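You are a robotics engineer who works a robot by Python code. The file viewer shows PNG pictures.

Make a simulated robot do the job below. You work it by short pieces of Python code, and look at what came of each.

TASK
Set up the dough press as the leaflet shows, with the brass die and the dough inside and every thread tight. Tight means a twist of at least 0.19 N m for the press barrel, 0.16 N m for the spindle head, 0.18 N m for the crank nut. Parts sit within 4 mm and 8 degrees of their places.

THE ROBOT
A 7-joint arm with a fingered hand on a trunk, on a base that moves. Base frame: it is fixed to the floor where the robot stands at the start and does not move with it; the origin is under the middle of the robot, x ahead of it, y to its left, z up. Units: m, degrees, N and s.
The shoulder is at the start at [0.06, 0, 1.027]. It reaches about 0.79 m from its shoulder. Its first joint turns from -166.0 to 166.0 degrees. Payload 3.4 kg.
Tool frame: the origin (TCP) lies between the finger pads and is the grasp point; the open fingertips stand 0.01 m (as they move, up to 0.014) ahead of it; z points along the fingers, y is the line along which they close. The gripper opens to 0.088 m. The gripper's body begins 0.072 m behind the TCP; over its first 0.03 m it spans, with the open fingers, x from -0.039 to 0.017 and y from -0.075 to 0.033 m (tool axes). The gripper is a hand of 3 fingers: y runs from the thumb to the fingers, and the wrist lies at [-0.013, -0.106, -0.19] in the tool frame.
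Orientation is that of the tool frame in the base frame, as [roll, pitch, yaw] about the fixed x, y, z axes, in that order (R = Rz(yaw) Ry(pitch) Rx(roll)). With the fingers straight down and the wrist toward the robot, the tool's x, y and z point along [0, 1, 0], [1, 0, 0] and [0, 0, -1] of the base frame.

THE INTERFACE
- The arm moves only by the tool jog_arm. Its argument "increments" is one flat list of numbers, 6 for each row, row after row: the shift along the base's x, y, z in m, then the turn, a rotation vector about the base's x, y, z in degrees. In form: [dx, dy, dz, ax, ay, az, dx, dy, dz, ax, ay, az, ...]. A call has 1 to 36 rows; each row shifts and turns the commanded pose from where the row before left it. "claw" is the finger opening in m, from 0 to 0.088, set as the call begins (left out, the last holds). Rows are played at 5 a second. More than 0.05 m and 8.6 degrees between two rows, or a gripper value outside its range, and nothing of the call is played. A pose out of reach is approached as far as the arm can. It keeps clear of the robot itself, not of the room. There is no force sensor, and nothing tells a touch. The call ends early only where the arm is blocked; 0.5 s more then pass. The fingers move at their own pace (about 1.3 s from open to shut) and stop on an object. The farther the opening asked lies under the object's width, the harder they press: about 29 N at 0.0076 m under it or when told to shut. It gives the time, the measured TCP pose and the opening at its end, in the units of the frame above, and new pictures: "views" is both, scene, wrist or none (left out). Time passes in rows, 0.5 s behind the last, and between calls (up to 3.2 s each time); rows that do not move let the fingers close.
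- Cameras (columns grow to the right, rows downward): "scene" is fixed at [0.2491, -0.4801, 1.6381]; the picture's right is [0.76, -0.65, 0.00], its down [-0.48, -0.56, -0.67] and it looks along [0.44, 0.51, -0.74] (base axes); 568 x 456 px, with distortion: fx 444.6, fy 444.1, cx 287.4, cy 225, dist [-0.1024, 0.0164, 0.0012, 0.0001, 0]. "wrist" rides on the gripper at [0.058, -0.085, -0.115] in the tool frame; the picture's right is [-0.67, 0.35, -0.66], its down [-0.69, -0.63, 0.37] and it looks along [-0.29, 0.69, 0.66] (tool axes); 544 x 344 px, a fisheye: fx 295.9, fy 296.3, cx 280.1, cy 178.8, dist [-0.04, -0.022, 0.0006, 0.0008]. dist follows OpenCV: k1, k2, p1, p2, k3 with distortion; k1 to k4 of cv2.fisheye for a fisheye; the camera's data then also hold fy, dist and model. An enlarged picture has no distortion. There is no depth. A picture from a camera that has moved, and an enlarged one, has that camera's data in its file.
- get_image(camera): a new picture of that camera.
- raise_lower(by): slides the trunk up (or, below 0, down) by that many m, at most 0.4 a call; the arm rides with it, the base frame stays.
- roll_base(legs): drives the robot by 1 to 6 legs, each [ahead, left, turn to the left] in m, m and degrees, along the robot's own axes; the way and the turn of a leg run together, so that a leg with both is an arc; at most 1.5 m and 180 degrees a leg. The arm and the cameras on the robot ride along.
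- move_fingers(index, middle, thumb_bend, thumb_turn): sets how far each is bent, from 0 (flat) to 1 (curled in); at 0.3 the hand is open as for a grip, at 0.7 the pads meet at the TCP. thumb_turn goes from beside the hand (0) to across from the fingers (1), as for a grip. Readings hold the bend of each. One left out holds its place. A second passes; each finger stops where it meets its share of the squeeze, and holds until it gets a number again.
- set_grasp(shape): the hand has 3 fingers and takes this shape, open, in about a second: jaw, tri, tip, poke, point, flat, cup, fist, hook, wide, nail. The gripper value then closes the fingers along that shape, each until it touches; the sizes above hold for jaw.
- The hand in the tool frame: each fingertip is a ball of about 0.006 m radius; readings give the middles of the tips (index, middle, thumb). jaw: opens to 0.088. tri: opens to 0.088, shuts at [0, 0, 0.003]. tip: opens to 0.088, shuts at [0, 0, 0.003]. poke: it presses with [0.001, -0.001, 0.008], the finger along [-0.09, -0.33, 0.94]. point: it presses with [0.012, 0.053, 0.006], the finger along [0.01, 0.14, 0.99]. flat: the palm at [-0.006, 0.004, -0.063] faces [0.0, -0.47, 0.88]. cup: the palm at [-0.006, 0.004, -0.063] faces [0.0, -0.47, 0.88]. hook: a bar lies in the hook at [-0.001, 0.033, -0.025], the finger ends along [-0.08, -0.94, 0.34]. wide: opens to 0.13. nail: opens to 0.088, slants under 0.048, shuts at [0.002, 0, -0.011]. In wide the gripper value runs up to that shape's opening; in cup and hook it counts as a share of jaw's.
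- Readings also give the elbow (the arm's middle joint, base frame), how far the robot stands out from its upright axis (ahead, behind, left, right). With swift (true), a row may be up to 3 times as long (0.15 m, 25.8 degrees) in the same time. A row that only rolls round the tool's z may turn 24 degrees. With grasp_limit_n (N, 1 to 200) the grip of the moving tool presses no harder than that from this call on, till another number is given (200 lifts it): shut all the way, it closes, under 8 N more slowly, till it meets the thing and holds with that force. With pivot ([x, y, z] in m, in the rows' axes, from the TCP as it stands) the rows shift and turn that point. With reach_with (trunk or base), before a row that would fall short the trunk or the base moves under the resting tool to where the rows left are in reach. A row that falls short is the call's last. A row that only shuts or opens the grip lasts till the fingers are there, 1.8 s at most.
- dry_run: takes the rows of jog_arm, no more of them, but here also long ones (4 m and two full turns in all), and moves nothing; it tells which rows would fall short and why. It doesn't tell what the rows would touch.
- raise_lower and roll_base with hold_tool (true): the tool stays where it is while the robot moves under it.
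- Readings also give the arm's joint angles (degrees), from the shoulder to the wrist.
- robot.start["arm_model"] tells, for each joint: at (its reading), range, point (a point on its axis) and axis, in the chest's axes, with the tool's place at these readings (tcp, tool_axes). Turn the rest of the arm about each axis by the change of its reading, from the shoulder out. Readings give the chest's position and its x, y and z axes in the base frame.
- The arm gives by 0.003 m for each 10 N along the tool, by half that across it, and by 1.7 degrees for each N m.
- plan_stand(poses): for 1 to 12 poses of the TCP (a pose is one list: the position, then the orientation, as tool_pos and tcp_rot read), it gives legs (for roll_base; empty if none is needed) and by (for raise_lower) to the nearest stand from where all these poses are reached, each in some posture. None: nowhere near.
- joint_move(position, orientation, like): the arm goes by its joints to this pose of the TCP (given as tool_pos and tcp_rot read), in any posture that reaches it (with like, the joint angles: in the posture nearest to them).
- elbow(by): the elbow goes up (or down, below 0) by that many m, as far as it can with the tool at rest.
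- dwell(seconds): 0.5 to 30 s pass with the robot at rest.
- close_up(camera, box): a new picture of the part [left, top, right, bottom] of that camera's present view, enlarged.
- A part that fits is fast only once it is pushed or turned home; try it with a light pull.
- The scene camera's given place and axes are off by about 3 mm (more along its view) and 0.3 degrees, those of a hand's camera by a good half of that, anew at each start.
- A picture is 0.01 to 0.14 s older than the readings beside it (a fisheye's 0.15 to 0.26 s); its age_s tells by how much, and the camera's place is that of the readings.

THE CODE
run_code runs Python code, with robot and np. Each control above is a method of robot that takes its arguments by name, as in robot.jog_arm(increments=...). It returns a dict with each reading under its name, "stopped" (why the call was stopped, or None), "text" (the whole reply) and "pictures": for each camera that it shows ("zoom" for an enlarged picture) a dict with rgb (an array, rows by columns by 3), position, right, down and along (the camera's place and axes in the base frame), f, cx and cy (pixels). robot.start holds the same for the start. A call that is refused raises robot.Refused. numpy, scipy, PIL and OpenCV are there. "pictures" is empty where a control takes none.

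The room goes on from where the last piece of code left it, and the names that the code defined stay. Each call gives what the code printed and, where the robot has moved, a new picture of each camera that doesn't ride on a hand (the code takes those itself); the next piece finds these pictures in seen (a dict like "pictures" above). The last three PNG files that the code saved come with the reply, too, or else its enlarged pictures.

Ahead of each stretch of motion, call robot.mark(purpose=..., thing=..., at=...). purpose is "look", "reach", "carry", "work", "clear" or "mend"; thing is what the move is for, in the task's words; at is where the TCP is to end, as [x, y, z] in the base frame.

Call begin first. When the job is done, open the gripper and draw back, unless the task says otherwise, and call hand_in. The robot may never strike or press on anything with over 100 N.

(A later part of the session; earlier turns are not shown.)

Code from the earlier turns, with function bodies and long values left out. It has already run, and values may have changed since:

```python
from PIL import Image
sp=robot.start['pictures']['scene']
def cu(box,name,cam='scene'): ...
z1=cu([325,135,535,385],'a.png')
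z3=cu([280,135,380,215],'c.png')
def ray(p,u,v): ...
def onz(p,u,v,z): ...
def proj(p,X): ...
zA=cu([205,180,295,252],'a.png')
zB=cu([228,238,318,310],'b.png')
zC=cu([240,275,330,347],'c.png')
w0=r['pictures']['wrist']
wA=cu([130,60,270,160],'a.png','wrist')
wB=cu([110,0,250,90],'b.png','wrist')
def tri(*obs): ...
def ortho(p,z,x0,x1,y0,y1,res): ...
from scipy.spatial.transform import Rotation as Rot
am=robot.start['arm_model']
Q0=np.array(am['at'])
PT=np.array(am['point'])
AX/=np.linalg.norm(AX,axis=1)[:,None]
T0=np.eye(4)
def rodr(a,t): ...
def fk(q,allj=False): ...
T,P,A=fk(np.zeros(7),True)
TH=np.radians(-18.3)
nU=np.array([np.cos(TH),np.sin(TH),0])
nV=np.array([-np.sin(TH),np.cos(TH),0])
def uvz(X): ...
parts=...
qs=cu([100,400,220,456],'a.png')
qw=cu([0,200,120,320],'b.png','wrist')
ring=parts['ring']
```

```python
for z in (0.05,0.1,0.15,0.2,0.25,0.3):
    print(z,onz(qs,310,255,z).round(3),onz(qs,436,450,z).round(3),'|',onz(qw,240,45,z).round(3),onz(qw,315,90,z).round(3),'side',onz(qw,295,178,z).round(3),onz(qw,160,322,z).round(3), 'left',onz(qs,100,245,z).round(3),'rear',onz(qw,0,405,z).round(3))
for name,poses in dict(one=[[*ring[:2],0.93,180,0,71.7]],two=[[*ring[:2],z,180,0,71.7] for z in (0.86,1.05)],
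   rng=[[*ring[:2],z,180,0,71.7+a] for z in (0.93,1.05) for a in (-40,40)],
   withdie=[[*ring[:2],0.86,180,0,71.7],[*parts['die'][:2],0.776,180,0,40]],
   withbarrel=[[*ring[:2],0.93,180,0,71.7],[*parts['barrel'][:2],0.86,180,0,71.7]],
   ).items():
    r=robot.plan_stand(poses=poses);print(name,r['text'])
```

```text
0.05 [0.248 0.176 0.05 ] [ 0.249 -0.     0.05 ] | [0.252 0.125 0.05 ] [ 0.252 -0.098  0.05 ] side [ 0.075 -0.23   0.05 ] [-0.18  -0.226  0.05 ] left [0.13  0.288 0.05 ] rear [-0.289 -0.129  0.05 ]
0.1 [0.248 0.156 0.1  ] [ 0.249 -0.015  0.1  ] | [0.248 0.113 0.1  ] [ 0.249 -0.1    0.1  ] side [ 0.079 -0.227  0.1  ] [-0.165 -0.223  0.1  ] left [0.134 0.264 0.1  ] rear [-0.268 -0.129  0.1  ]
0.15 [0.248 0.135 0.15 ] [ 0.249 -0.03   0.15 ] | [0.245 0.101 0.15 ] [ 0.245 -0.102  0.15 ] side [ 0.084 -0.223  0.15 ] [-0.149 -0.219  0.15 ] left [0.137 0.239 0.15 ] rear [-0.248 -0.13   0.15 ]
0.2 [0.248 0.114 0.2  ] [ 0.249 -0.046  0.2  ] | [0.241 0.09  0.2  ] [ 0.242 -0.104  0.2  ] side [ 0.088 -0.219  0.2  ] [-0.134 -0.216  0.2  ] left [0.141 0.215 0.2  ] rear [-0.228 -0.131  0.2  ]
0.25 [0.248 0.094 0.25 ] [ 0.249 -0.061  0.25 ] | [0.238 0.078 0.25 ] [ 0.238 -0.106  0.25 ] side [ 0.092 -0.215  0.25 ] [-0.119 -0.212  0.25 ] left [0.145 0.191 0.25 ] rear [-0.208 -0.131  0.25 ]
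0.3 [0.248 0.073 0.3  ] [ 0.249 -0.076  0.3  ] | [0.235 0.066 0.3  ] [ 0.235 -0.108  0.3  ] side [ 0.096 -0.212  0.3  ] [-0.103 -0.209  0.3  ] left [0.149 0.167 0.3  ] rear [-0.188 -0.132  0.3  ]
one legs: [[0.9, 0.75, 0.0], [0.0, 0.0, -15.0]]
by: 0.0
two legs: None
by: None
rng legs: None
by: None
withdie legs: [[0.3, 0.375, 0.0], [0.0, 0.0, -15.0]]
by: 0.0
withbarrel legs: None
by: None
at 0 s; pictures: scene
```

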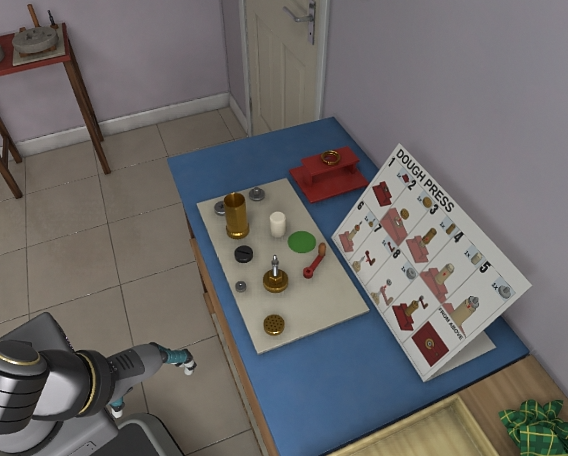

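```python
def RT(yaw,tilt=0):
    return Rot.from_euler('z',yaw,degrees=True).as_matrix()@np.diag([1.,-1,-1])
cur=robot.start
def pose_of(r): return np.array(r['tool_pos'],float),Rot.from_euler('xyz',r['tcp_rot'],degrees=True).as_matrix()
def row(p0,R0,p1,R1): return [*(np.array(p1)-p0),*Rot.from_matrix(R1@R0.T).as_rotvec(degrees=True)]
p0,R0=pose_of(cur)
for D,z in ((0.625,0.84),(0.625,0.96)):
  for sg in (1,-1):
    rows=row(p0,R0,[0.45,0,z],RT(90))+[0.06+D-0.45,0,0,0,0,0]
    for i in range(16): rows+=[0,0,0,0,0,5*sg]
    r=robot.dry_run(increments=[float(x) for x in rows]);print(D,z,sg,r['text'])
```

```text
0.625 0.84 1 would fall short: row 13, 14, 15, 16, 17, 18 (row 13: the arm is stretched; short by 0.001 m and 4.0 degrees; no clear posture reaches the last pose from here; it does with the base 0.1 m ahead and 0.0 to the left; it does with the tool turned by [-5.0, -30.0, 0.0] degrees about the base axes; with reach_with the robot looks for a place from which the rows are in reach)
fingertips at the last pose, as now bent (base frame): [[0.689, 0.048, 0.837], [0.703, 0.046, 0.837], [0.677, -0.051, 0.839]]
0.625 0.84 -1 would fall short: row 16, 17, 18 (row 16: the arm is stretched; short by 0.002 m and 5.0 degrees; no clear posture reaches the last pose from here; it does with the base 0.1 m ahead and 0.0 to the left; it does with the tool turned by [5.0, -30.0, 0.0] degrees about the base axes; with reach_with the robot looks for a place from which the rows are in reach)
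fingertips at the last pose, as now bent (base frame): [[0.699, -0.049, 0.837], [0.686, -0.052, 0.837], [0.677, 0.048, 0.839]]
0.625 0.96 1 would fall short: row 12, 13, 14, 15, 16, 17, 18 (row 12: the arm is stretched; short by 0.002 m and 7.0 degrees; no clear posture reaches the last pose from here; it does with the base 0.2 m ahead and 0.0 to the left; with reach_with the robot looks for a place from which the rows are in reach)
fingertips at the last pose, as now bent (base frame): [[0.689, 0.048, 0.957], [0.703, 0.046, 0.957], [0.677, -0.051, 0.959]]
0.625 0.96 -1 would fall short: row 14, 15, 16, 17, 18 (row 14: the arm is stretched; short by 0.001 m and 3.0 degrees; no clear posture reaches the last pose from here; it does with the base 0.1 m ahead and 0.0 to the left; it does with the tool turned by [5.0, -30.0, 0.0] degrees about the base axes; with reach_with the robot looks for a place from which the rows are in reach)
fingertips at the last pose, as now bent (base frame): [[0.699, -0.049, 0.957], [0.686, -0.052, 0.957], [0.677, 0.048, 0.959]]
at 0 s; pictures: scene
```

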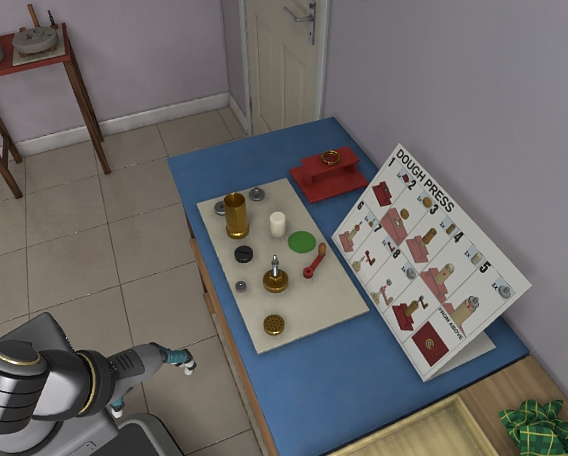

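```python
LOG=[]
def rd(r,keys=('time','tool_pos','tcp_rot','width','bend','joint angles','robot x, y, heading','chest position','stopped')):
    global cur
    cur=r;LOG.append({k:v for k,v in r.items() if k!='pictures'})
    print({k:r.get(k) for k in keys})
robot.mark(purpose='reach',thing='brass die',at=[0.545,-0.093,0.776])
r=robot.roll_base(legs=[[0.17,0.27,-18.5]]);rd(r);print(r['text'])
w1=robot.get_image(camera='wrist')['pictures']['wrist']
Image.fromarray(w1['rgb']).resize((1088,688),Image.LANCZOS).save('a.png')
```

```text
{'time': 2.4, 'tool_pos': [0.3948, -0.0339, 1.0843], 'tcp_rot': [-180.0, 0.0, 71.3], 'width': 0.0876, 'bend': [0.3, 0.3, 0.3, 0.97], 'joint angles': [62.1, -24.4, -3.9, 121.5, 34.1, 69.6, -74.2], 'robot x, y, heading': [0.2166, 0.2436, -18.8], 'chest position': [0.2164, 0.2433, 1.026], 'stopped': None}
time: 2.4
tool_pos: [0.3948, -0.0339, 1.0843]
tcp_rot: [-180.0, 0.0, 71.3]
width: 0.0876
shape: jaw
bend: [0.3, 0.3, 0.3, 0.97]
fingertips: [[0.0054, 0.049, 0.0026], [-0.0091, 0.0506, 0.0028], [-0.0003, -0.0499, 0.0001]]
joint angles: [62.1, -24.4, -3.9, 121.5, 34.1, 69.6, -74.2]
elbow: [0.2595, 0.2975, 1.2786]
trunk travel left (down, up): [-0.5, 0.09]
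robot x, y, heading: [0.2166, 0.2436, -18.8]
stands out: [0.321, 0.248, 0.276, 0.274]
chest position: [0.2164, 0.2433, 1.026]
chest axes: [[0.9469, -0.3214, 0.0008], [0.3214, 0.9469, -0.0005], [-0.0005, 0.0008, 1.0]]
at 2 s; pictures: scene, a.png
```

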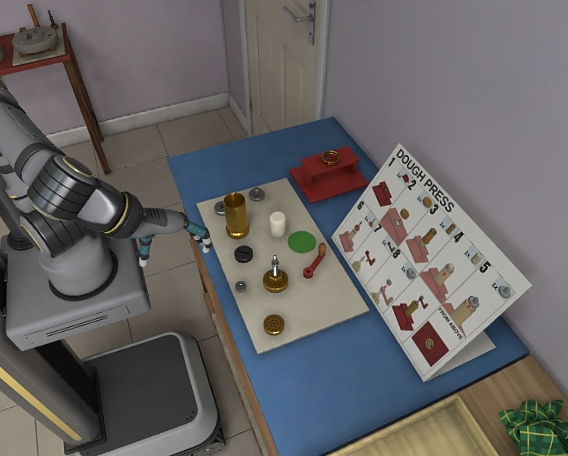

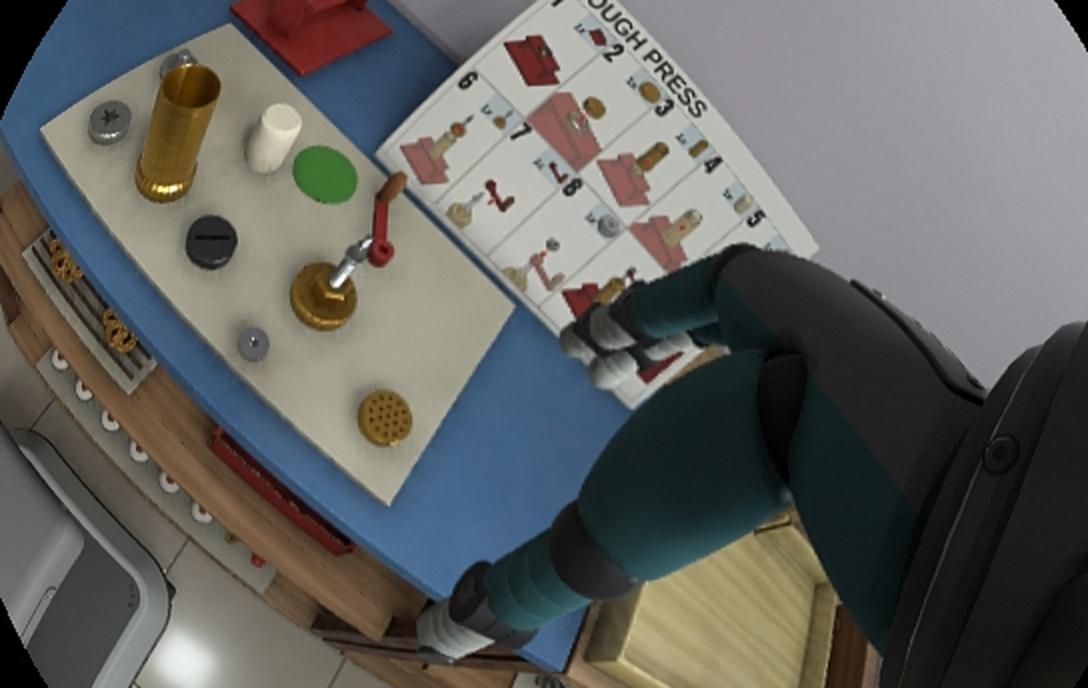

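```python
def zoom(cam,X,half=0.04,full=None,minpx=None):
    if full is None: full=robot.get_image(camera=cam)['pictures'][cam]
    X=np.array(X,float);c=proj(full,X)[0];d=np.linalg.norm(X-full['position'])
    h=full['f']*half/d
    H,W=full['rgb'].shape[:2]
    box=[max(0,c[0]-h),max(0,c[1]-h),min(W,c[0]+h),min(H,c[1]+h)]
    if box[2]-box[0]<8 or box[3]-box[1]<8: return None
    return robot.close_up(camera=cam,box=[int(round(b)) for b in box])['pictures']['zoom']
parts['black']=np.array([0.616,0.110,0.781]);parts['green']=np.array([0.755,0.049,0.768]);parts['star']=np.array([0.66,0.285,0.781])
SH={}
def shoot(tag,cam,names,half=0.04):
    full=robot.get_image(camera=cam)['pictures'][cam];SH[tag,'full']=full
    for n in names:
        try: z=zoom(cam,parts[n],half,full)
        except Exception as e: print(n,e);z=None
        if z is not None: SH[tag,n]=z
def sheet(ims,name,cols=3,size=None):
    ims=[i['rgb'] if isinstance(i,dict) else i for i in ims]
    h=max(i.shape[0] for i in ims);w=max(i.shape[1] for i in ims);rows=(len(ims)+cols-1)//cols
    S=np.zeros((rows*h,min(cols,len(ims))*w,3),np.uint8)
    for k,i in enumerate(ims): S[k//cols*h:k//cols*h+i.shape[0],k%cols*w:k%cols*w+i.shape[1]]=i
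    Image.fromarray(S).save(name)
ALL=['die','nut','head','crank','dough','piston','barrel','ring','black','green']
shoot('w1','wrist',ALL,0.045)
shoot('s','scene',ALL,0.07)
SH['w1','ring']=robot.close_up(camera='wrist',box=[120,0,200,40])['pictures']['zoom']
x,y,h=cur['robot x, y, heading'];tgt=0.188*nU[:2]+0.45*nV[:2];d=tgt-np.array([x,y]);hh=np.radians(h+0.2)
leg=[float(d@[np.cos(hh),np.sin(hh)]),float(d@[-np.sin(hh),np.cos(hh)]),0.4];print(leg)
r=robot.roll_base(legs=[leg]);rd(r);print(r['stands out'],uvz([*r['robot x, y, heading'][:2],0]))
r=robot.raise_lower(by=0.088);rd(r);print(r['trunk travel left (down, up)'])
shoot('w2','wrist',ALL,0.045)
sheet([SH['w2',n] for n in ALL if ('w2',n) in SH],'a.png',4)
Image.fromarray(SH['w2','full']['rgb']).resize((1088,688),Image.LANCZOS).save('b.png')
```

```text
[0.05805308935531105, 0.15101522163935188, 0.4]
{'time': 4.1, 'tool_pos': [0.4997, 0.0912, 1.0843], 'tcp_rot': [-180.0, 0.0, 71.4], 'width': 0.0876, 'bend': [0.3, 0.3, 0.3, 0.97], 'joint angles': [62.1, -24.4, -3.8, 121.5, 34.1, 69.6, -74.2], 'robot x, y, heading': [0.3233, 0.3697, -18.6], 'chest position': [0.3203, 0.3692, 1.0264], 'stopped': None}
[0.321, 0.274, 0.268, 0.277] [0.1909 0.4525 0.    ]
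{'time': 5.7, 'tool_pos': [0.4984, 0.092, 1.1707], 'tcp_rot': [179.9, 0.1, 71.5], 'width': 0.0876, 'bend': [0.3, 0.3, 0.3, 0.97], 'joint angles': [62.1, -24.5, -3.8, 121.6, 34.1, 69.6, -74.2], 'robot x, y, heading': [0.3232, 0.3695, -18.6], 'chest position': [0.3201, 0.3689, 1.1139], 'stopped': None}
[-0.588, 0.002]
at 6 s; pictures: scene, b.png
```

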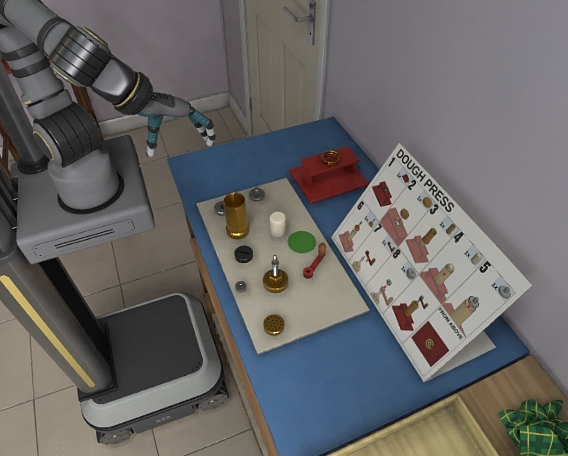

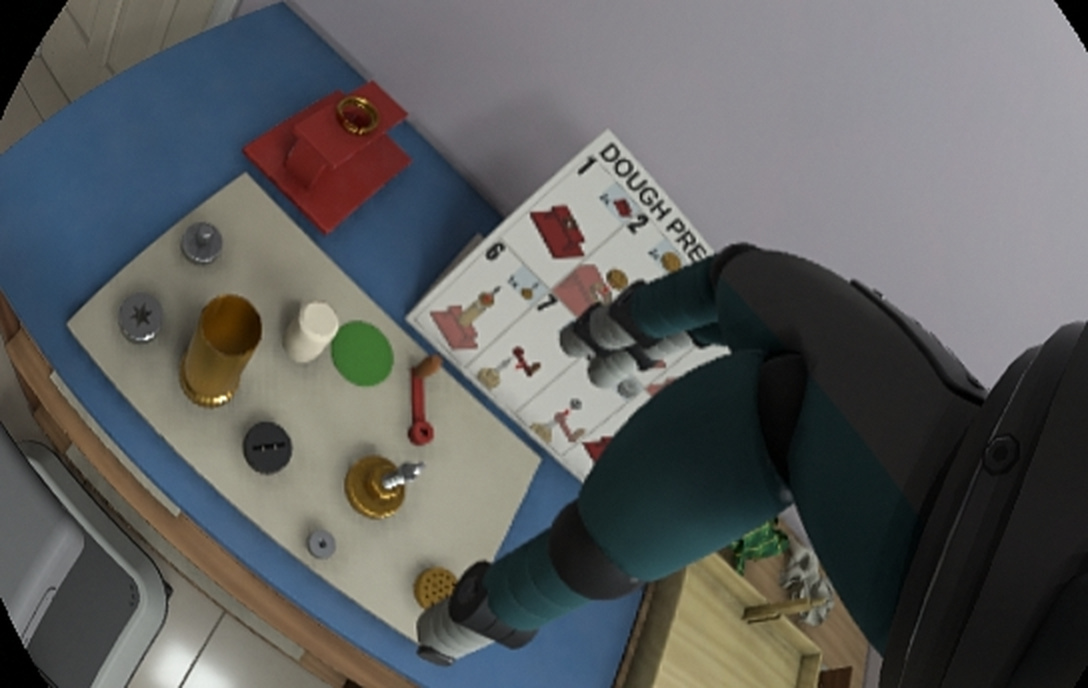

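View /workdir/runs/start0/a.png

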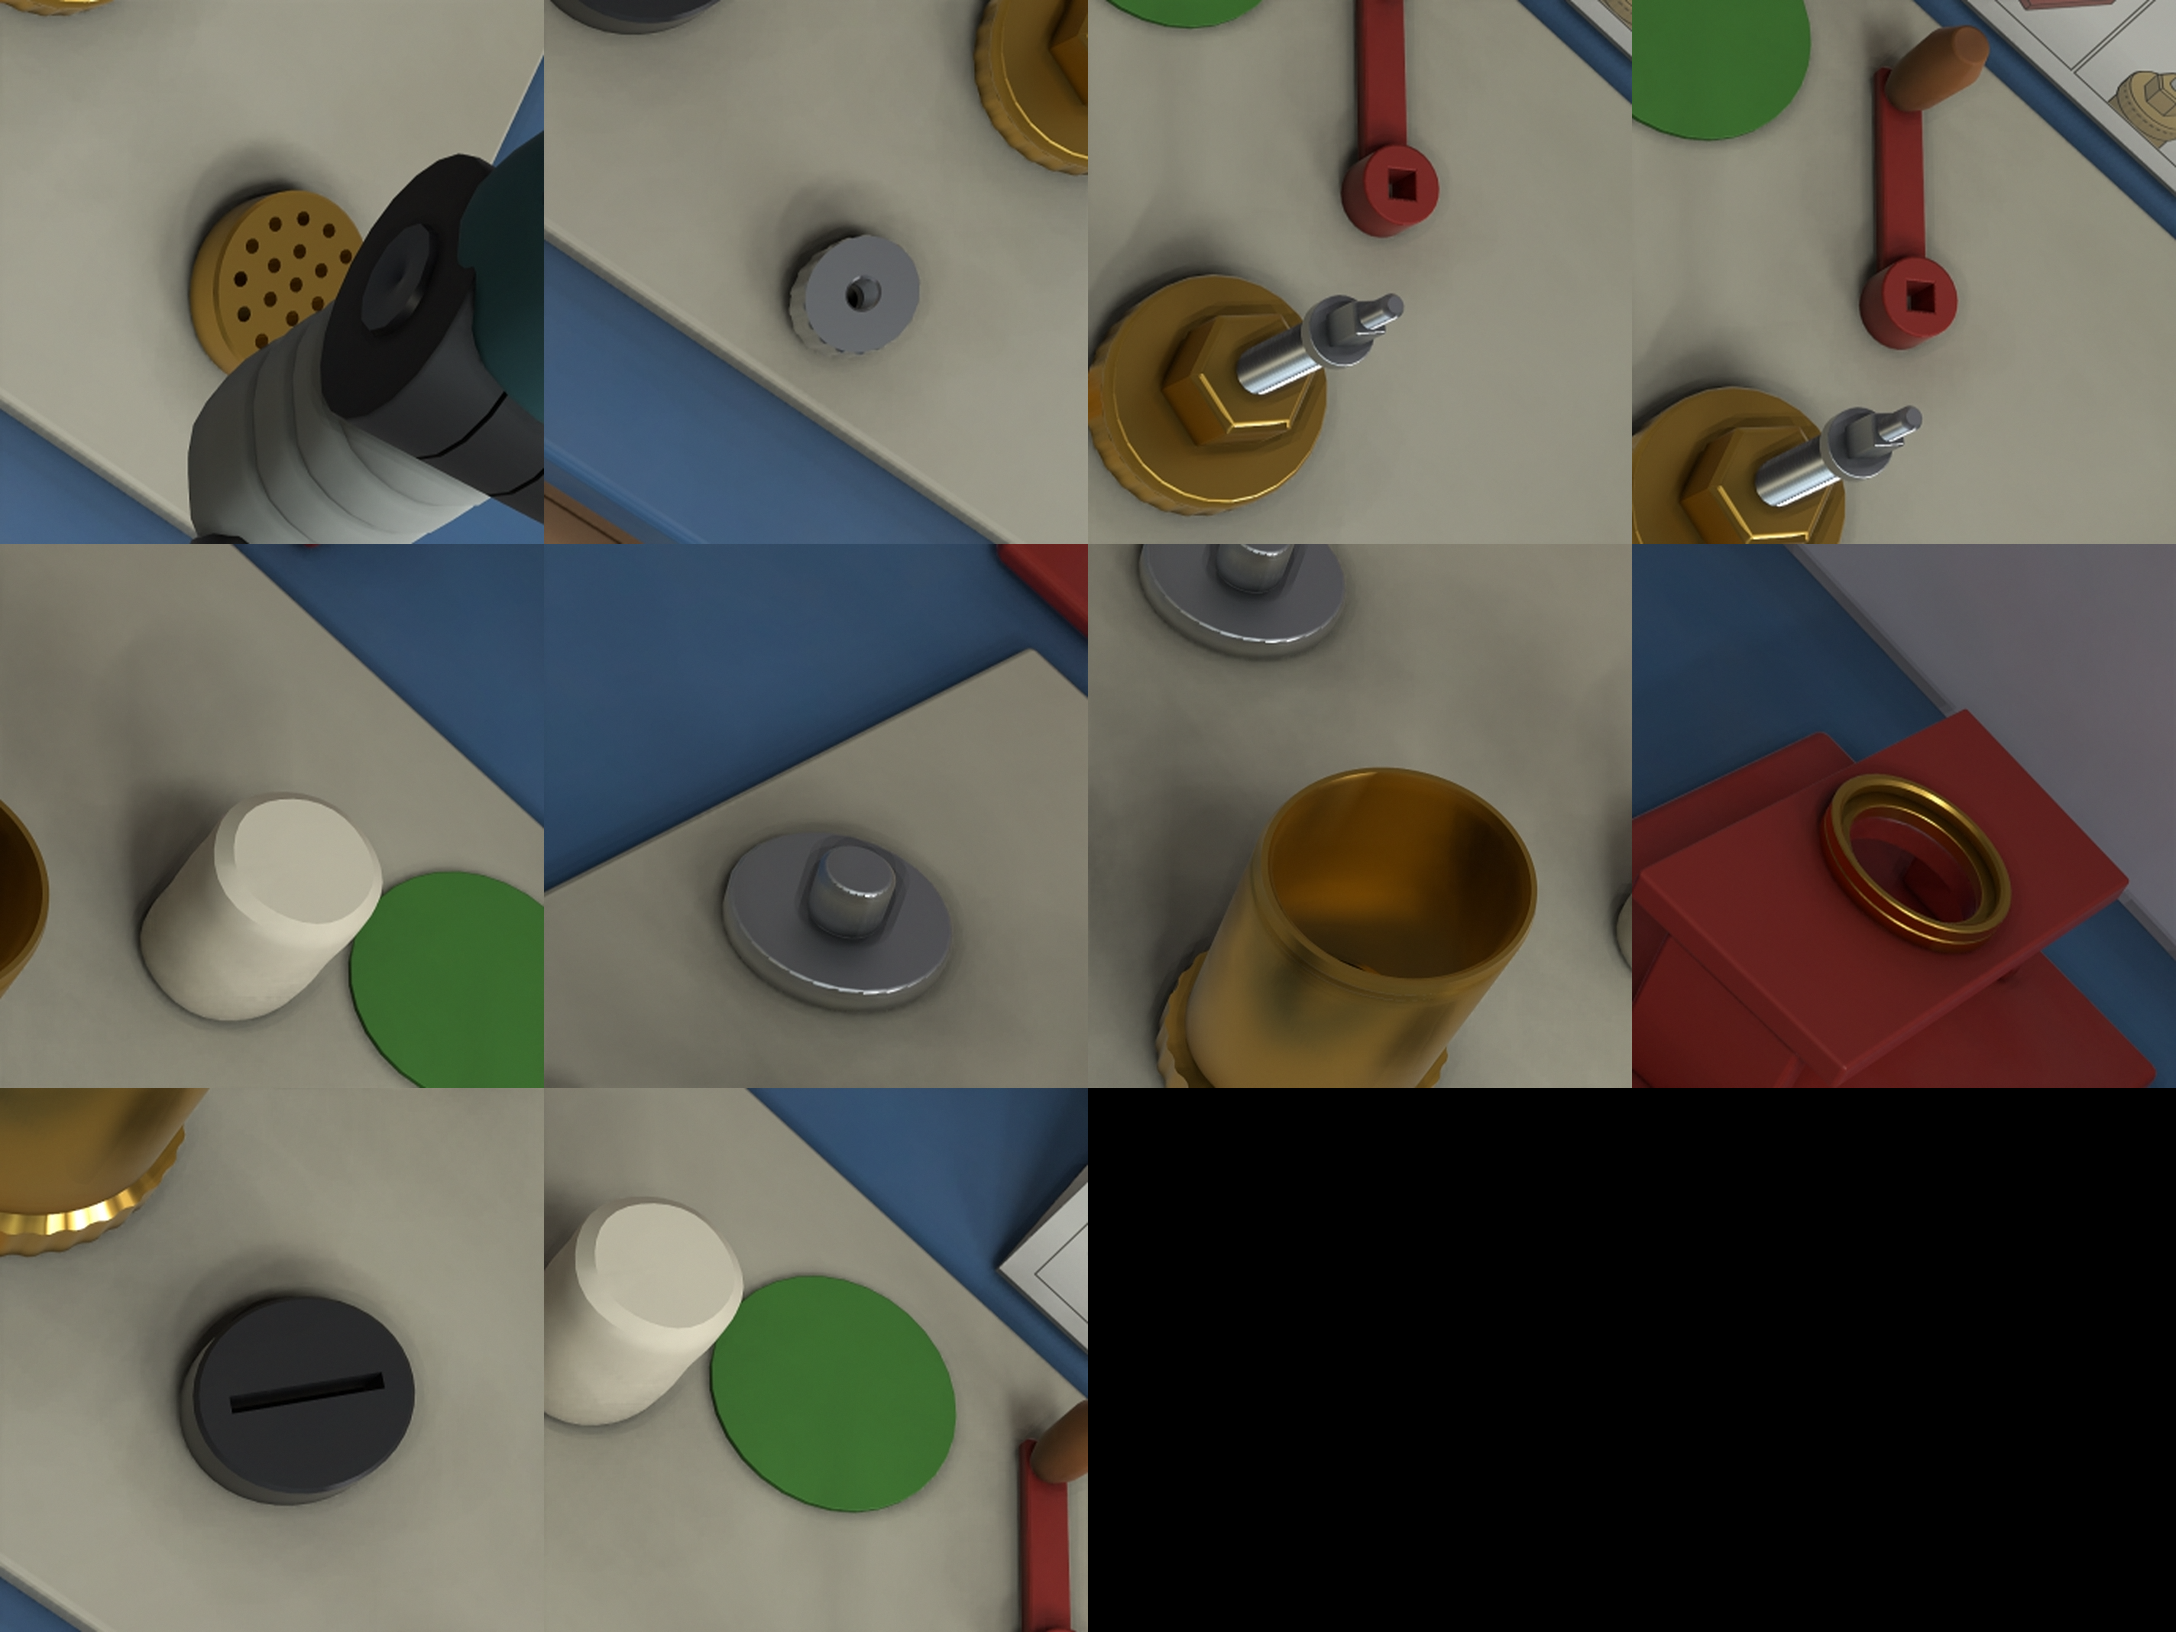

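```python
from scipy.spatial.transform import Slerp
from scipy.interpolate import PchipInterpolator
CMD=dict(p=np.array(cur['tool_pos'],float),R=RT(71.45))
def path_rows(wps,vmax=0.045,wmax=8.0,blend=0.04,ease=True,nmin=1,start=None):
    """wps: list of (pos,R). corner-rounded polyline, eased at both ends"""
    p0,R0=(CMD['p'],CMD['R']) if start is None else start
    P=[np.array(p0,float)]+[np.array(w[0],float) for w in wps];Rs=[R0]+[w[1] for w in wps]
    Lc=[0]
    for i in range(1,len(P)):
        Lc.append(Lc[-1]+max(np.linalg.norm(P[i]-P[i-1])/vmax,np.degrees(Rot.from_matrix(Rs[i]@Rs[i-1].T).magnitude())/wmax,1e-4))
    Lc=np.array(Lc);tot=Lc[-1];sl=Slerp(Lc,Rot.from_matrix(np.array(Rs)));P=np.array(P)
    def lin(s): return np.array([np.interp(s,Lc,P[:,k]) for k in range(3)])
    def pos(s):
        for i in range(1,len(P)-1):
            b=min(blend/vmax,(Lc[i]-Lc[i-1])/2,(Lc[i+1]-Lc[i])/2)
            if b>0 and abs(s-Lc[i])<b:
                t=(s-Lc[i]+b)/(2*b);return (1-t)**2*lin(Lc[i]-b)+2*t*(1-t)*P[i]+t*t*lin(Lc[i]+b)
        return lin(s)
    n=max(nmin,int(np.ceil(tot)))
    while True:
        w=np.ones(n)
        if ease:
            for k,f in enumerate((0.35,0.7)):
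                if n>2*k+1: w[k]=min(w[k],f);w[n-1-k]=min(w[n-1-k],f)
        if tot*w.max()/w.sum()<=1.0001: break
        n+=1
    S=np.minimum(np.cumsum(w)/w.sum()*tot,tot);rows=[];pp,Rp=P[0],R0
    for s in S:
        p=pos(s);R=sl(s).as_matrix();rows.append(row(pp,Rp,p,R));pp,Rp=p,R
    return rows
def play(rows,quiet=False,**kw):
    rows=[list(map(float,x)) for x in rows]
    for i in range(0,len(rows),36):
        ch=rows[i:i+36]
        r=robot.jog_arm(increments=[x for y in ch for x in y],**kw)
        for x in ch:
            CMD['p']=CMD['p']+np.array(x[:3]);CMD['R']=Rot.from_rotvec(x[3:],degrees=True).as_matrix()@CMD['R']
        global cur
        if quiet and not r['stopped']:
            cur=r;LOG.append({k:v for k,v in r.items() if k!='pictures'})
        else: rd(r,('time','tool_pos','tcp_rot','width','bend','fingertips','joint angles','stopped'))
        p,R=pose_of(r);LOG[-1]['cmd']=(CMD['p'].copy(),CMD['R'].copy())
        print('   meas-cmd mm',((p-CMD['p'])*1000).round(1),'deg',Rot.from_matrix(R@CMD['R'].T).as_rotvec(degrees=True).round(2),'w',r['width'],'t',r['time'])
        if r['stopped']: print(r['text']);raise RuntimeError('stopped')
    return r
def dry(rows):
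    r=robot.dry_run(increments=[float(x) for y in rows[:36] for x in y]);print(len(rows),r['text'].split('\n')[0]);return r
def go(wps,vmax=0.045,wmax=8.0,blend=0.04,nmin=1,tail=0,**kw):
    return play(path_rows(wps,vmax,wmax,blend,nmin=nmin)+[[0]*6]*tail,**kw)
rows=path_rows([([0.545,-0.093,0.835],RT(55))]);dry(rows)
rows=path_rows([([0.535,-0.06,0.95],RT(60)),([0.545,-0.093,0.825],RT(55))]);dry(rows)
robot.mark(purpose='reach',thing='brass die',at=[0.545,-0.093,0.785])
play(rows,claw=0.06)
shoot('w3','wrist',['die','nut','head','crank'],0.035)
Image.fromarray(SH['w3','full']['rgb']).resize((1088,688),Image.LANCZOS).save('b.png')
sheet([SH['w3',n] for n in ALL if ('w3',n) in SH],'a.png',2)
```

```text
11 every row is in reach
11 every row is in reach
{'time': 8.5, 'tool_pos': [0.5453, -0.0924, 0.827], 'tcp_rot': [179.8, -0.3, 55.0], 'width': 0.0628, 'bend': [0.43, 0.43, 0.41, 0.99], 'fingertips': [[0.0042, 0.0345, 0.0035], [-0.0084, 0.0353, 0.0033], [0.0, -0.036, 0.003]], 'joint angles': [67.5, 47.2, 7.9, 103.1, 81.5, 20.9, -122.9], 'stopped': None}
   meas-cmd mm [0.3 0.6 2. ] deg [ 0.13 -0.34 -0.  ] w 0.0628 t 8.5
at 9 s; pictures: scene, b.png, a.png
```

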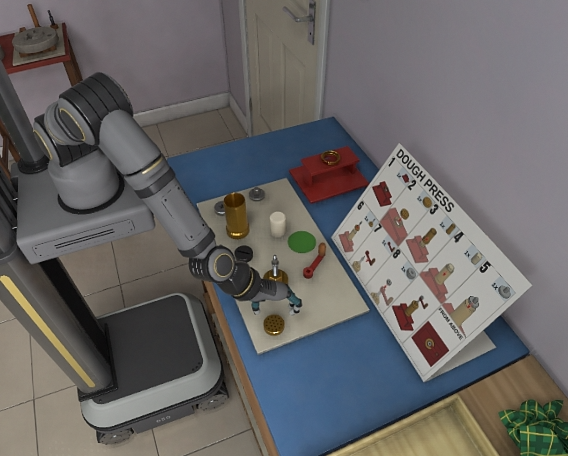

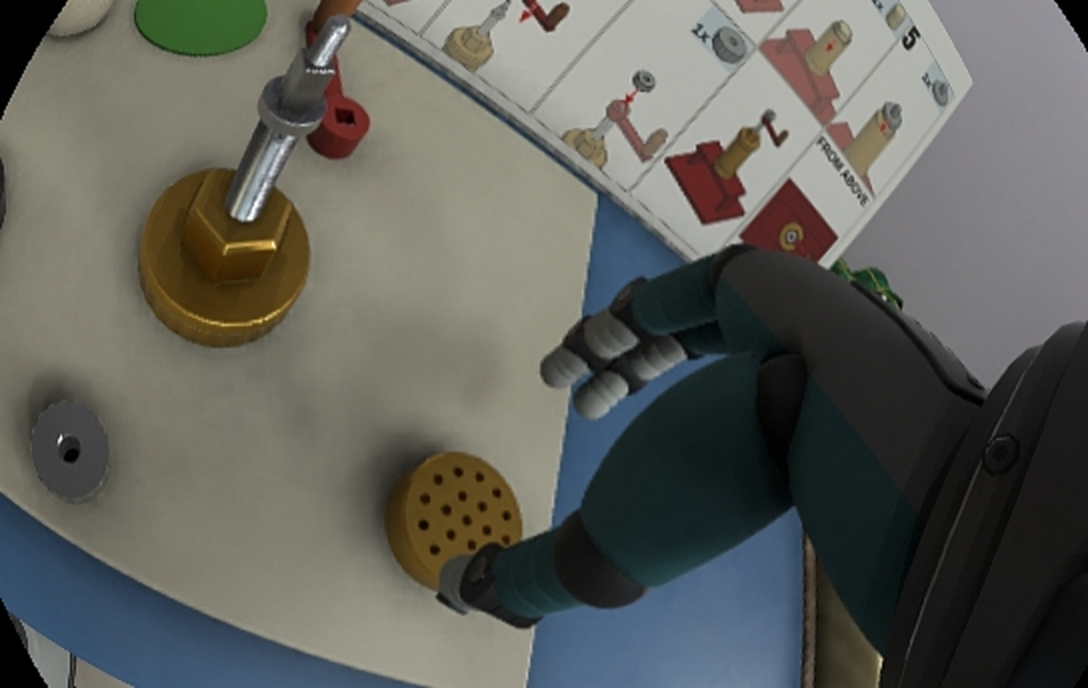

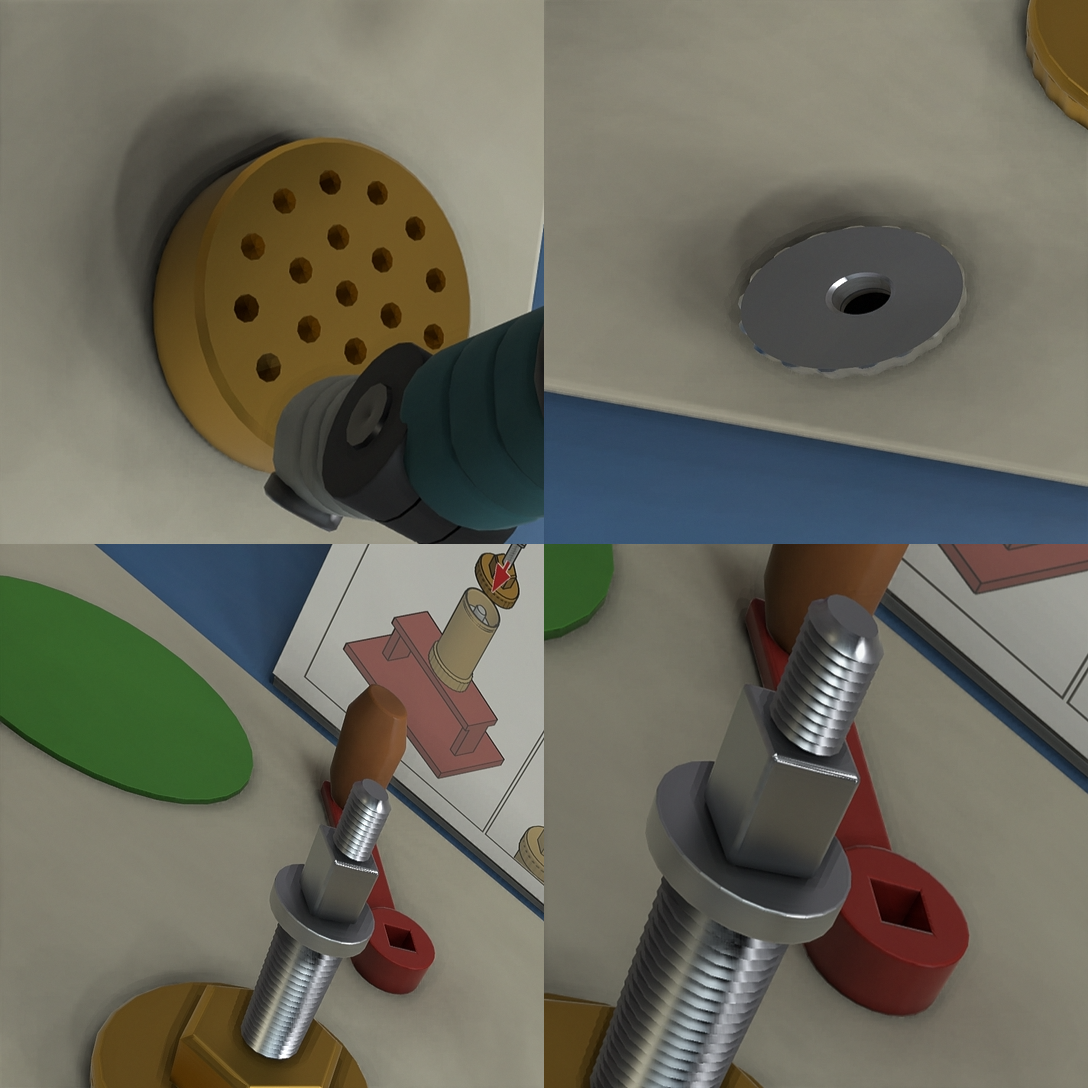

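```python
sheet([SH['s',n] for n in ['die','nut','crank','black','ring','piston','barrel','dough','head']],'a.png',3)
sheet([SH['w1',n] for n in ['die','nut','crank','black','ring','piston','barrel','dough','head']],'b.png',3)
```

```text
at 9 s; pictures: a.png, b.png
```

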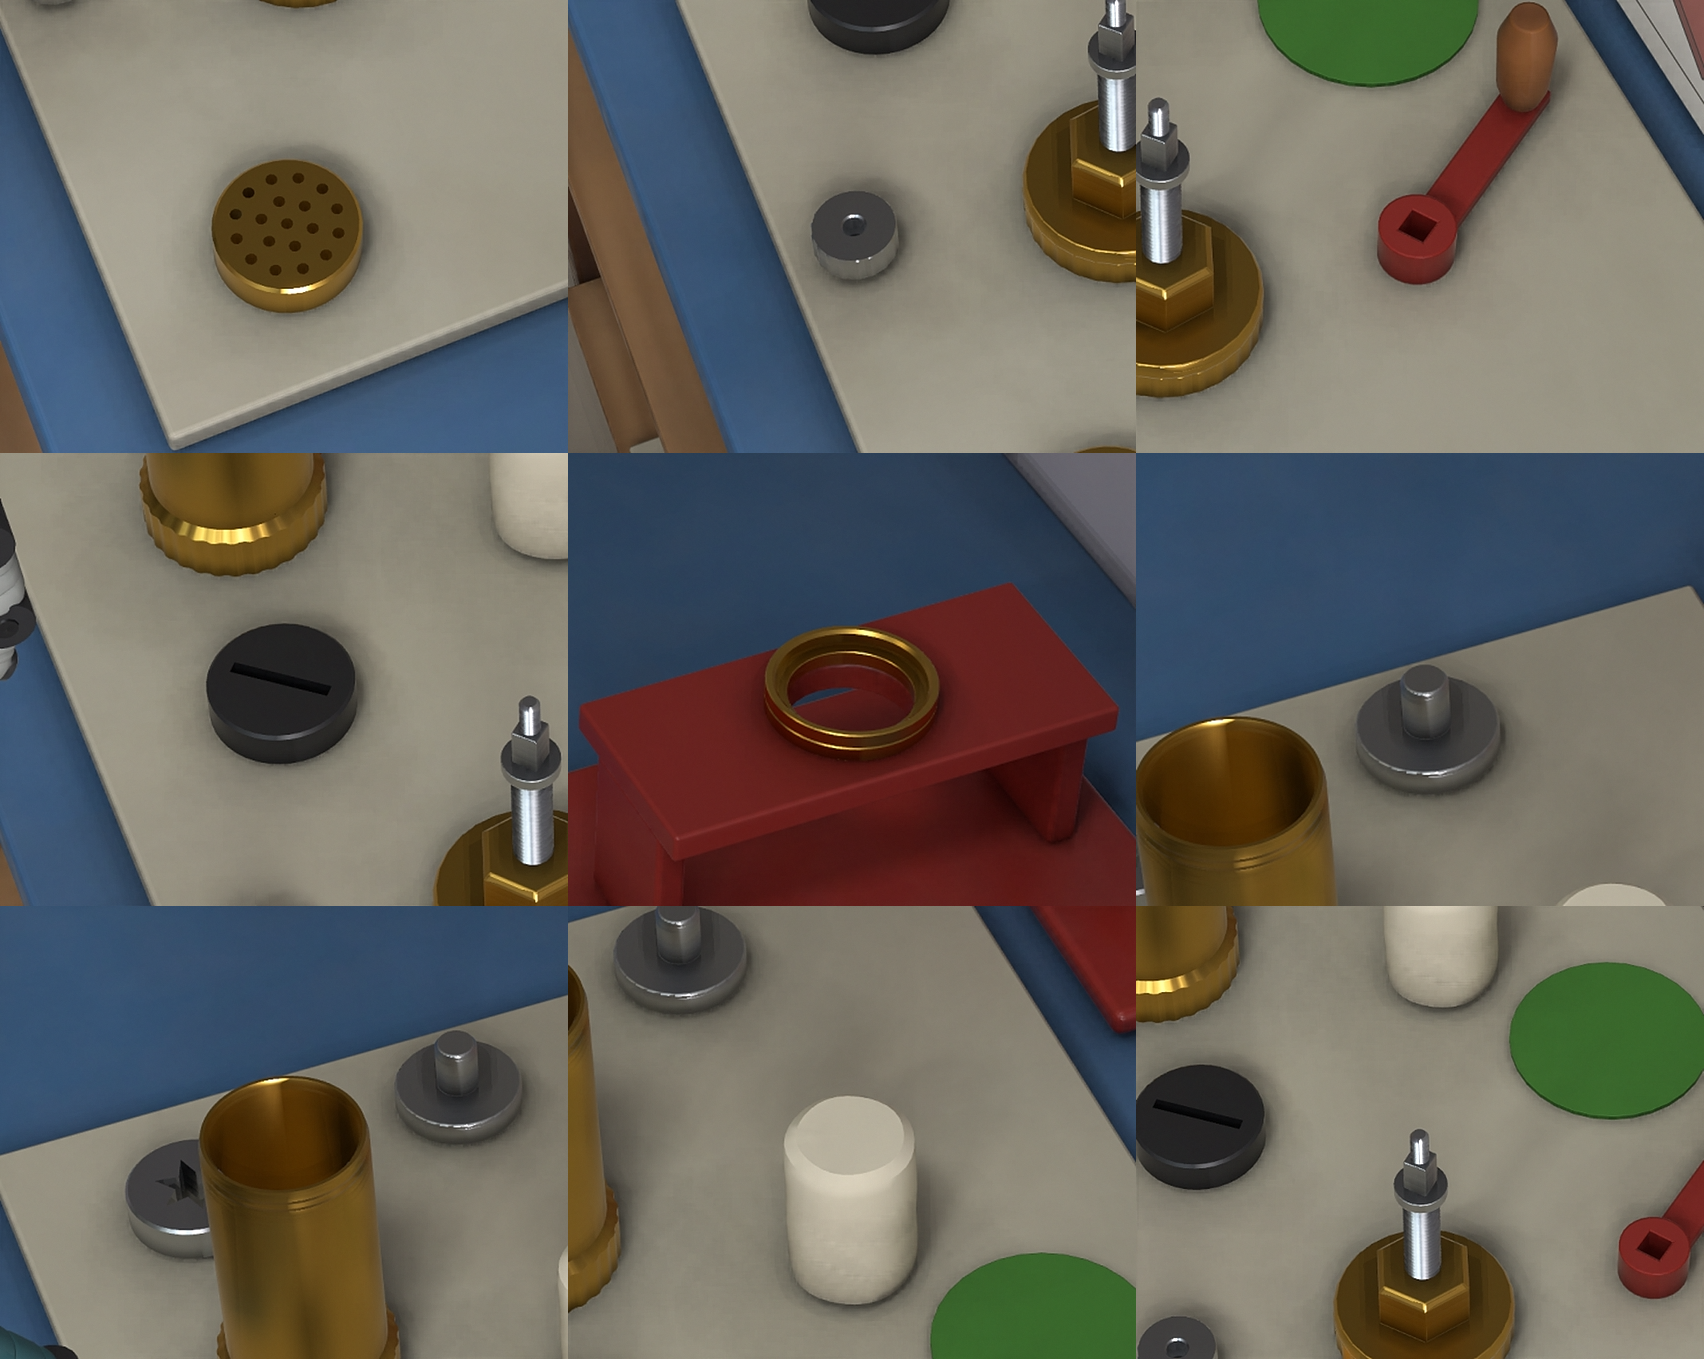

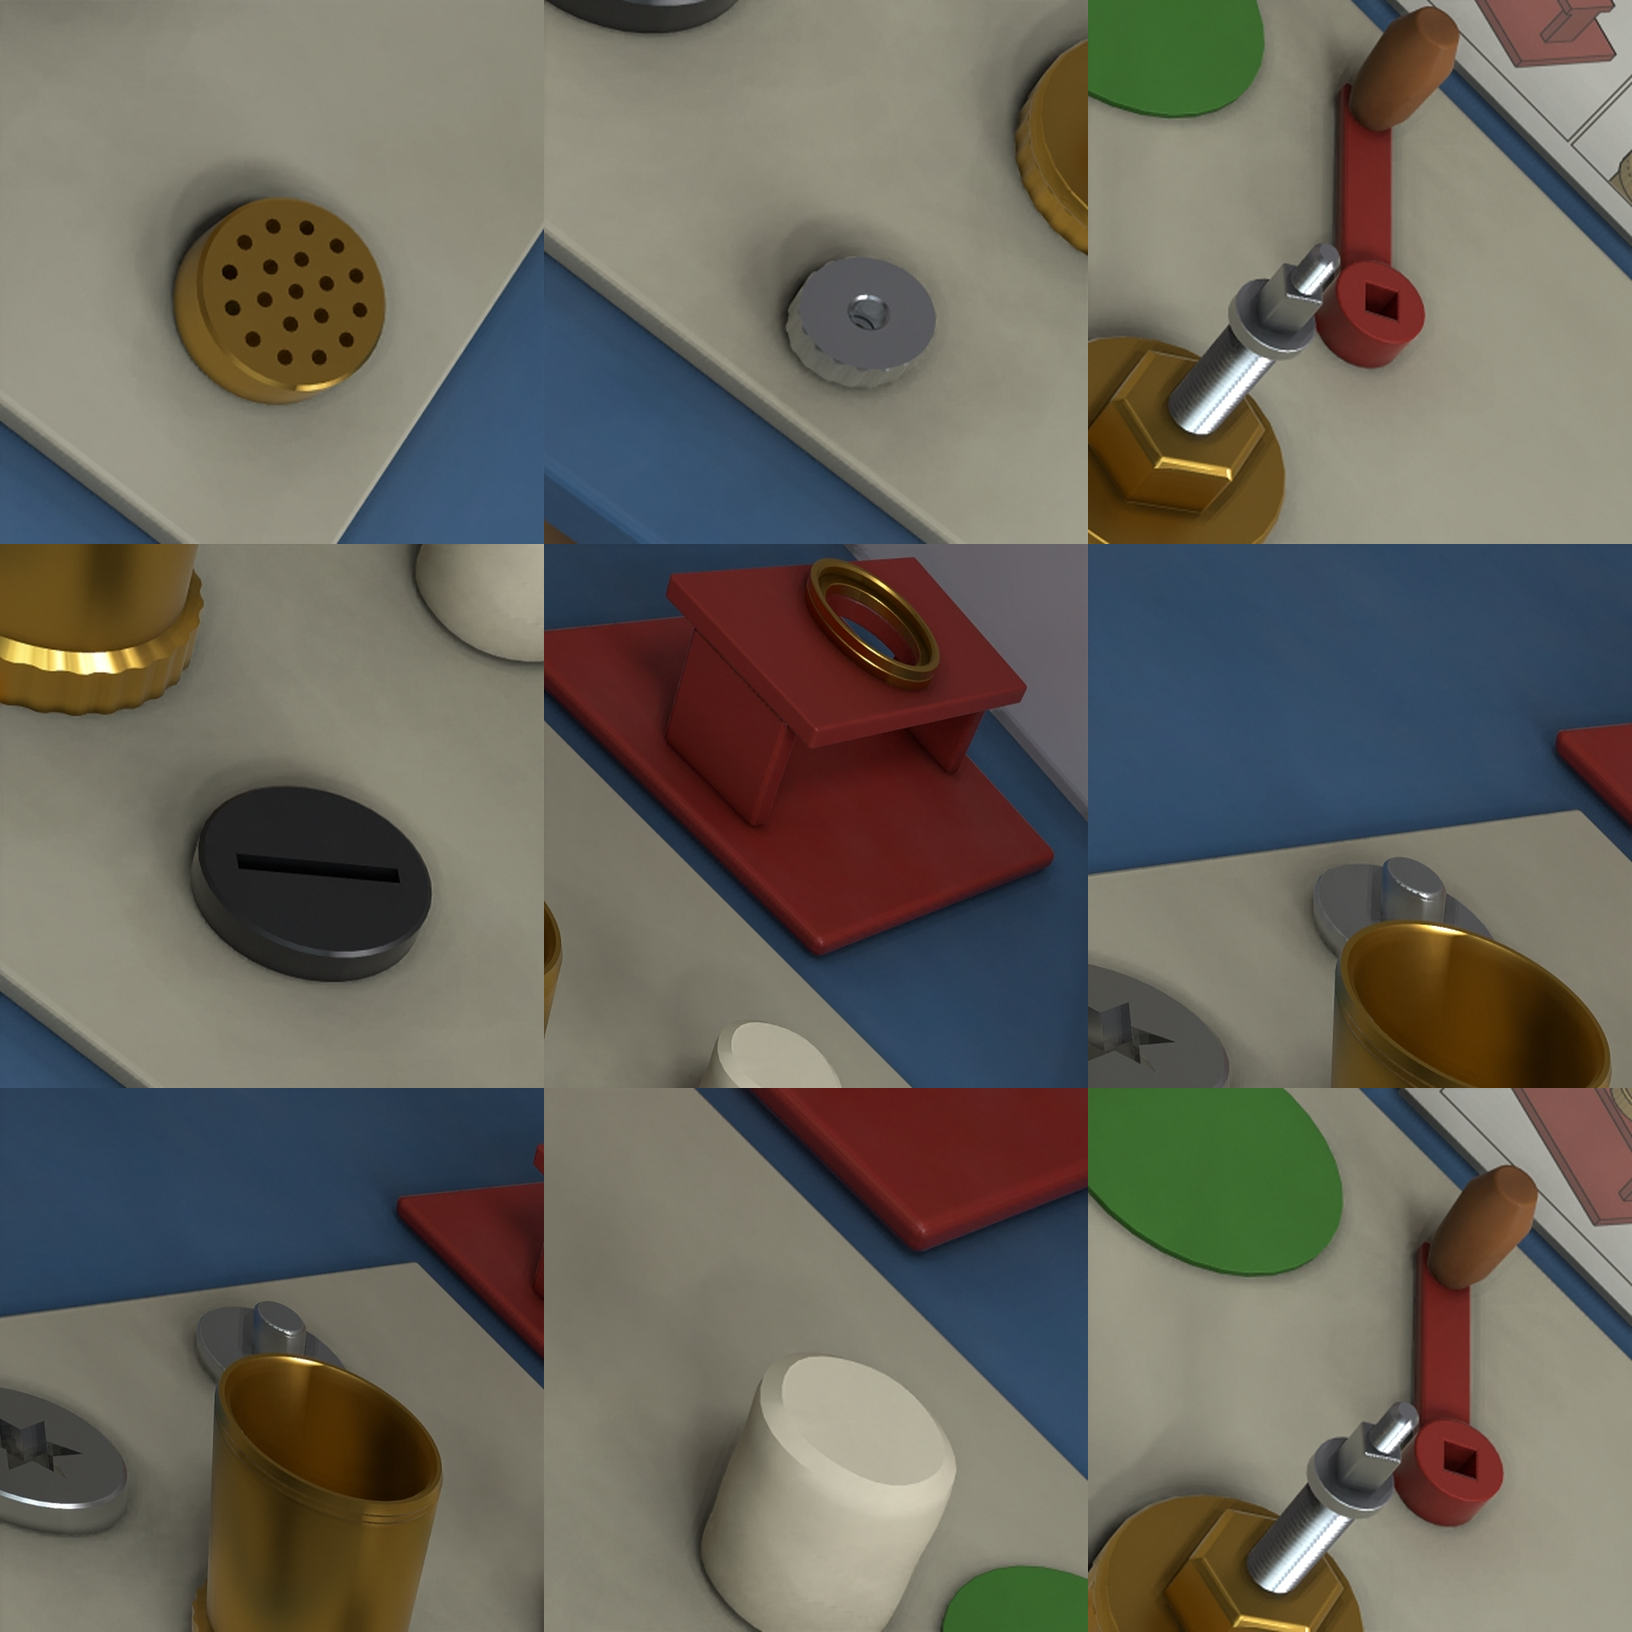

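```python
from scipy.optimize import least_squares
OBS=[]
def ob(tag,p,name,u,v,s=1.2): OBS.append((tag,{k:w for k,w in p.items() if k!='rgb'},name,u,v,s))
for tile,name,u,v in [('die','die',287,223.5),('die','dieA',248.5,192.5),('nut','nut',286,224.5),('crank','crank',283,225),('crank','knob',392,10),('crank','stud',22.5,103),('black','black',281,226),('ring','ring',284,229),('piston','piston',288,226),('dough','dough',282,229),('barrel','barrel',284,228)]: ob('s',SH['s',tile],name,u,v)
for tile,name,u,v in [('die','die',296,291.5),('die','dieA',230,272),('nut','nut',324,312),('crank','crank',294,301.5),('crank','knob',349,26),('crank','stud',239,252),('black','black',318,324),('piston','piston',327,333)]: ob('w1',SH['w1',tile],name,u,v)
ob('w1',SH['w1','ring'],'ring',331,72,2.5)
for tile,name,u,v in [('die','die',296,285),('die','dieA',240.5,279),('nut','nut',319,293),('crank','crank',289,296.5),('crank','knob',338,46),('crank','stud',278,418),('black','black',307,305),('piston','piston',315,326)]: ob('w2',SH['w2',tile],name,u,v)
ob('w2',SH['w2','ring'],'ring',288,310,2.5);ob('w2',SH['w2','dough'],'dough',300,317,3);ob('w2',SH['w2','barrel'],'barrel',311,331,4)
for tile,name,u,v in [('die','die',346.5,293.5),('die','dieA',246,308),('nut','nut',314,293),('crank','crank',357,363),('crank','stud',294,66)]: ob('w3',SH['w3',tile],name,u,v,2)
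for name,u,v in [('die',252.5,322),('nut',68,134),('stud',284,36),('crank',325,146)]: ob('w0',wA,name,u,v)
for name,u,v in [('black',192,276),('ring',439,66),('dough',320,187)]: ob('w0',wB,name,u,v,1.5)
CAL=dict(scene=np.zeros(6),wrist=np.zeros(6));NZ={}
def cor(p,tag=None,cal=None,nz=None):
    cal=CAL if cal is None else cal;nz=NZ if nz is None else nz
    isS=abs(p['position'][2]-1.6381)<1e-3
    e=cal['scene' if isS else 'wrist'];R=np.array([p['right'],p['down'],p['along']]).T
    U,_,Vt=np.linalg.svd(R);R=U@Vt
    pos=np.array(p['position'])+R@e[:3];R=R@Rot.from_rotvec(e[3:]).as_matrix()
    if not isS and tag in nz:
        n=nz[tag];Q=Rot.from_rotvec(n[3:]).as_matrix();c=pos+R[:,2]*0.15;pos=c+Q@(pos-c)+n[:3];R=Q@R
    q=dict(p);q.update(position=pos,right=R[:,0],down=R[:,1],along=R[:,2]);return q
PTS={}
def BA(verbose=True):
    tags=sorted({o[0] for o in OBS if o[0]!='s'});names=sorted({o[2] for o in OBS})
    X0=[PTS[n] if n in PTS else tri(*[(o[1],o[3],o[4]) for o in OBS if o[2]==n])[0] for n in names]
    x0=np.concatenate([CAL['scene'],CAL['wrist']]+[NZ.get(t,np.zeros(6)) for t in tags]+X0)
    def un(x):
        return dict(scene=x[:6],wrist=x[6:12]),{t:x[12+6*i:18+6*i] for i,t in enumerate(tags)},{n:x[12+6*len(tags)+3*i:][:3] for i,n in enumerate(names)}
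    def f(x):
        cal,nz,P=un(x);res=[]
        for tag,p,n,u,v,s in OBS: res+=list((proj(cor(p,tag,cal,nz),P[n])[0]-[u,v])/s)
        res+=list(x[:6]/np.array([.003,.003,.005,.005,.005,.005]))+list(x[6:12]/np.array([.0017,.0017,.003,.003,.003,.003]))
        for t in tags: res+=list(nz[t]/np.array([.0005]*3+[.0015]*3))
        return np.array(res)
    s=least_squares(f,x0,x_scale=1e-3,loss='soft_l1',f_scale=2)
    cal,nz,P=un(s.x);CAL.update(cal);NZ.update(nz);PTS.update(P)
    C=np.linalg.inv(s.jac.T@s.jac);sd=np.sqrt(np.diag(C))
    if verbose:
        for k in cal: print(k,(cal[k][:3]*1000).round(2),np.degrees(cal[k][3:]).round(3))
        print('sd wrist',(sd[6:9]*1000).round(2),np.degrees(sd[9:12]).round(2))
        for t in tags: print(t,(nz[t][:3]*1000).round(2),np.degrees(nz[t][3:]).round(3))
        for i,n in enumerate(names): print(n,P[n].round(4),(sd[12+6*len(tags)+3*i:][:3]*1000).round(2))
        r=s.fun[:2*len(OBS)].reshape(-1,2);print('rms',r.std().round(2),[(o[0],o[2],e.round(1)) for o,e in zip(OBS,r) if np.abs(e).max()>2])
BA()
```

```text
scene [-2.11  1.87  0.46] [-0.253 -0.083 -0.217]
wrist [ 0.25 -0.14 -0.96] [-0.1   -0.011 -0.118]
sd wrist [1.56 1.39 2.27] [0.1  0.1  0.13]
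w0 [ 0.01  0.13 -0.03] [-0.022  0.04   0.016]
w1 [-0.56 -0.46  0.19] [-0.044 -0.007 -0.007]
w2 [ 0.45 -0.08 -0.09] [-0.047  0.005 -0.033]
w3 [ 0.14  0.39 -0.03] [ 0.085 -0.031  0.028]
barrel [0.6448 0.1804 0.8811] [1.89 2.01 2.58]
black [0.6055 0.1026 0.7852] [1.69 1.89 2.4 ]
crank [ 0.6883 -0.0421  0.7859] [1.6  1.86 2.36]
die [ 0.5378 -0.0969  0.7865] [1.46 1.76 2.2 ]
dieA [ 0.5356 -0.081   0.7865] [1.48 1.78 2.23]
dough [0.7201 0.1084 0.8301] [1.83 1.98 2.56]
knob [ 0.7507 -0.0211  0.8186] [1.67 1.91 2.45]
nut [0.542  0.0286 0.7859] [1.57 1.83 2.24]
piston [0.7609 0.2494 0.7992] [2.08 2.01 2.85]
ring [0.9704 0.1782 0.8446] [2.37 2.2  2.96]
stud [ 0.6154 -0.0088  0.8745] [1.54 1.78 2.18]
rms 0.56 [('s', 'knob', array([-0.6,  2.3]))]
at 9 s; pictures: none, as the robot has not moved
```

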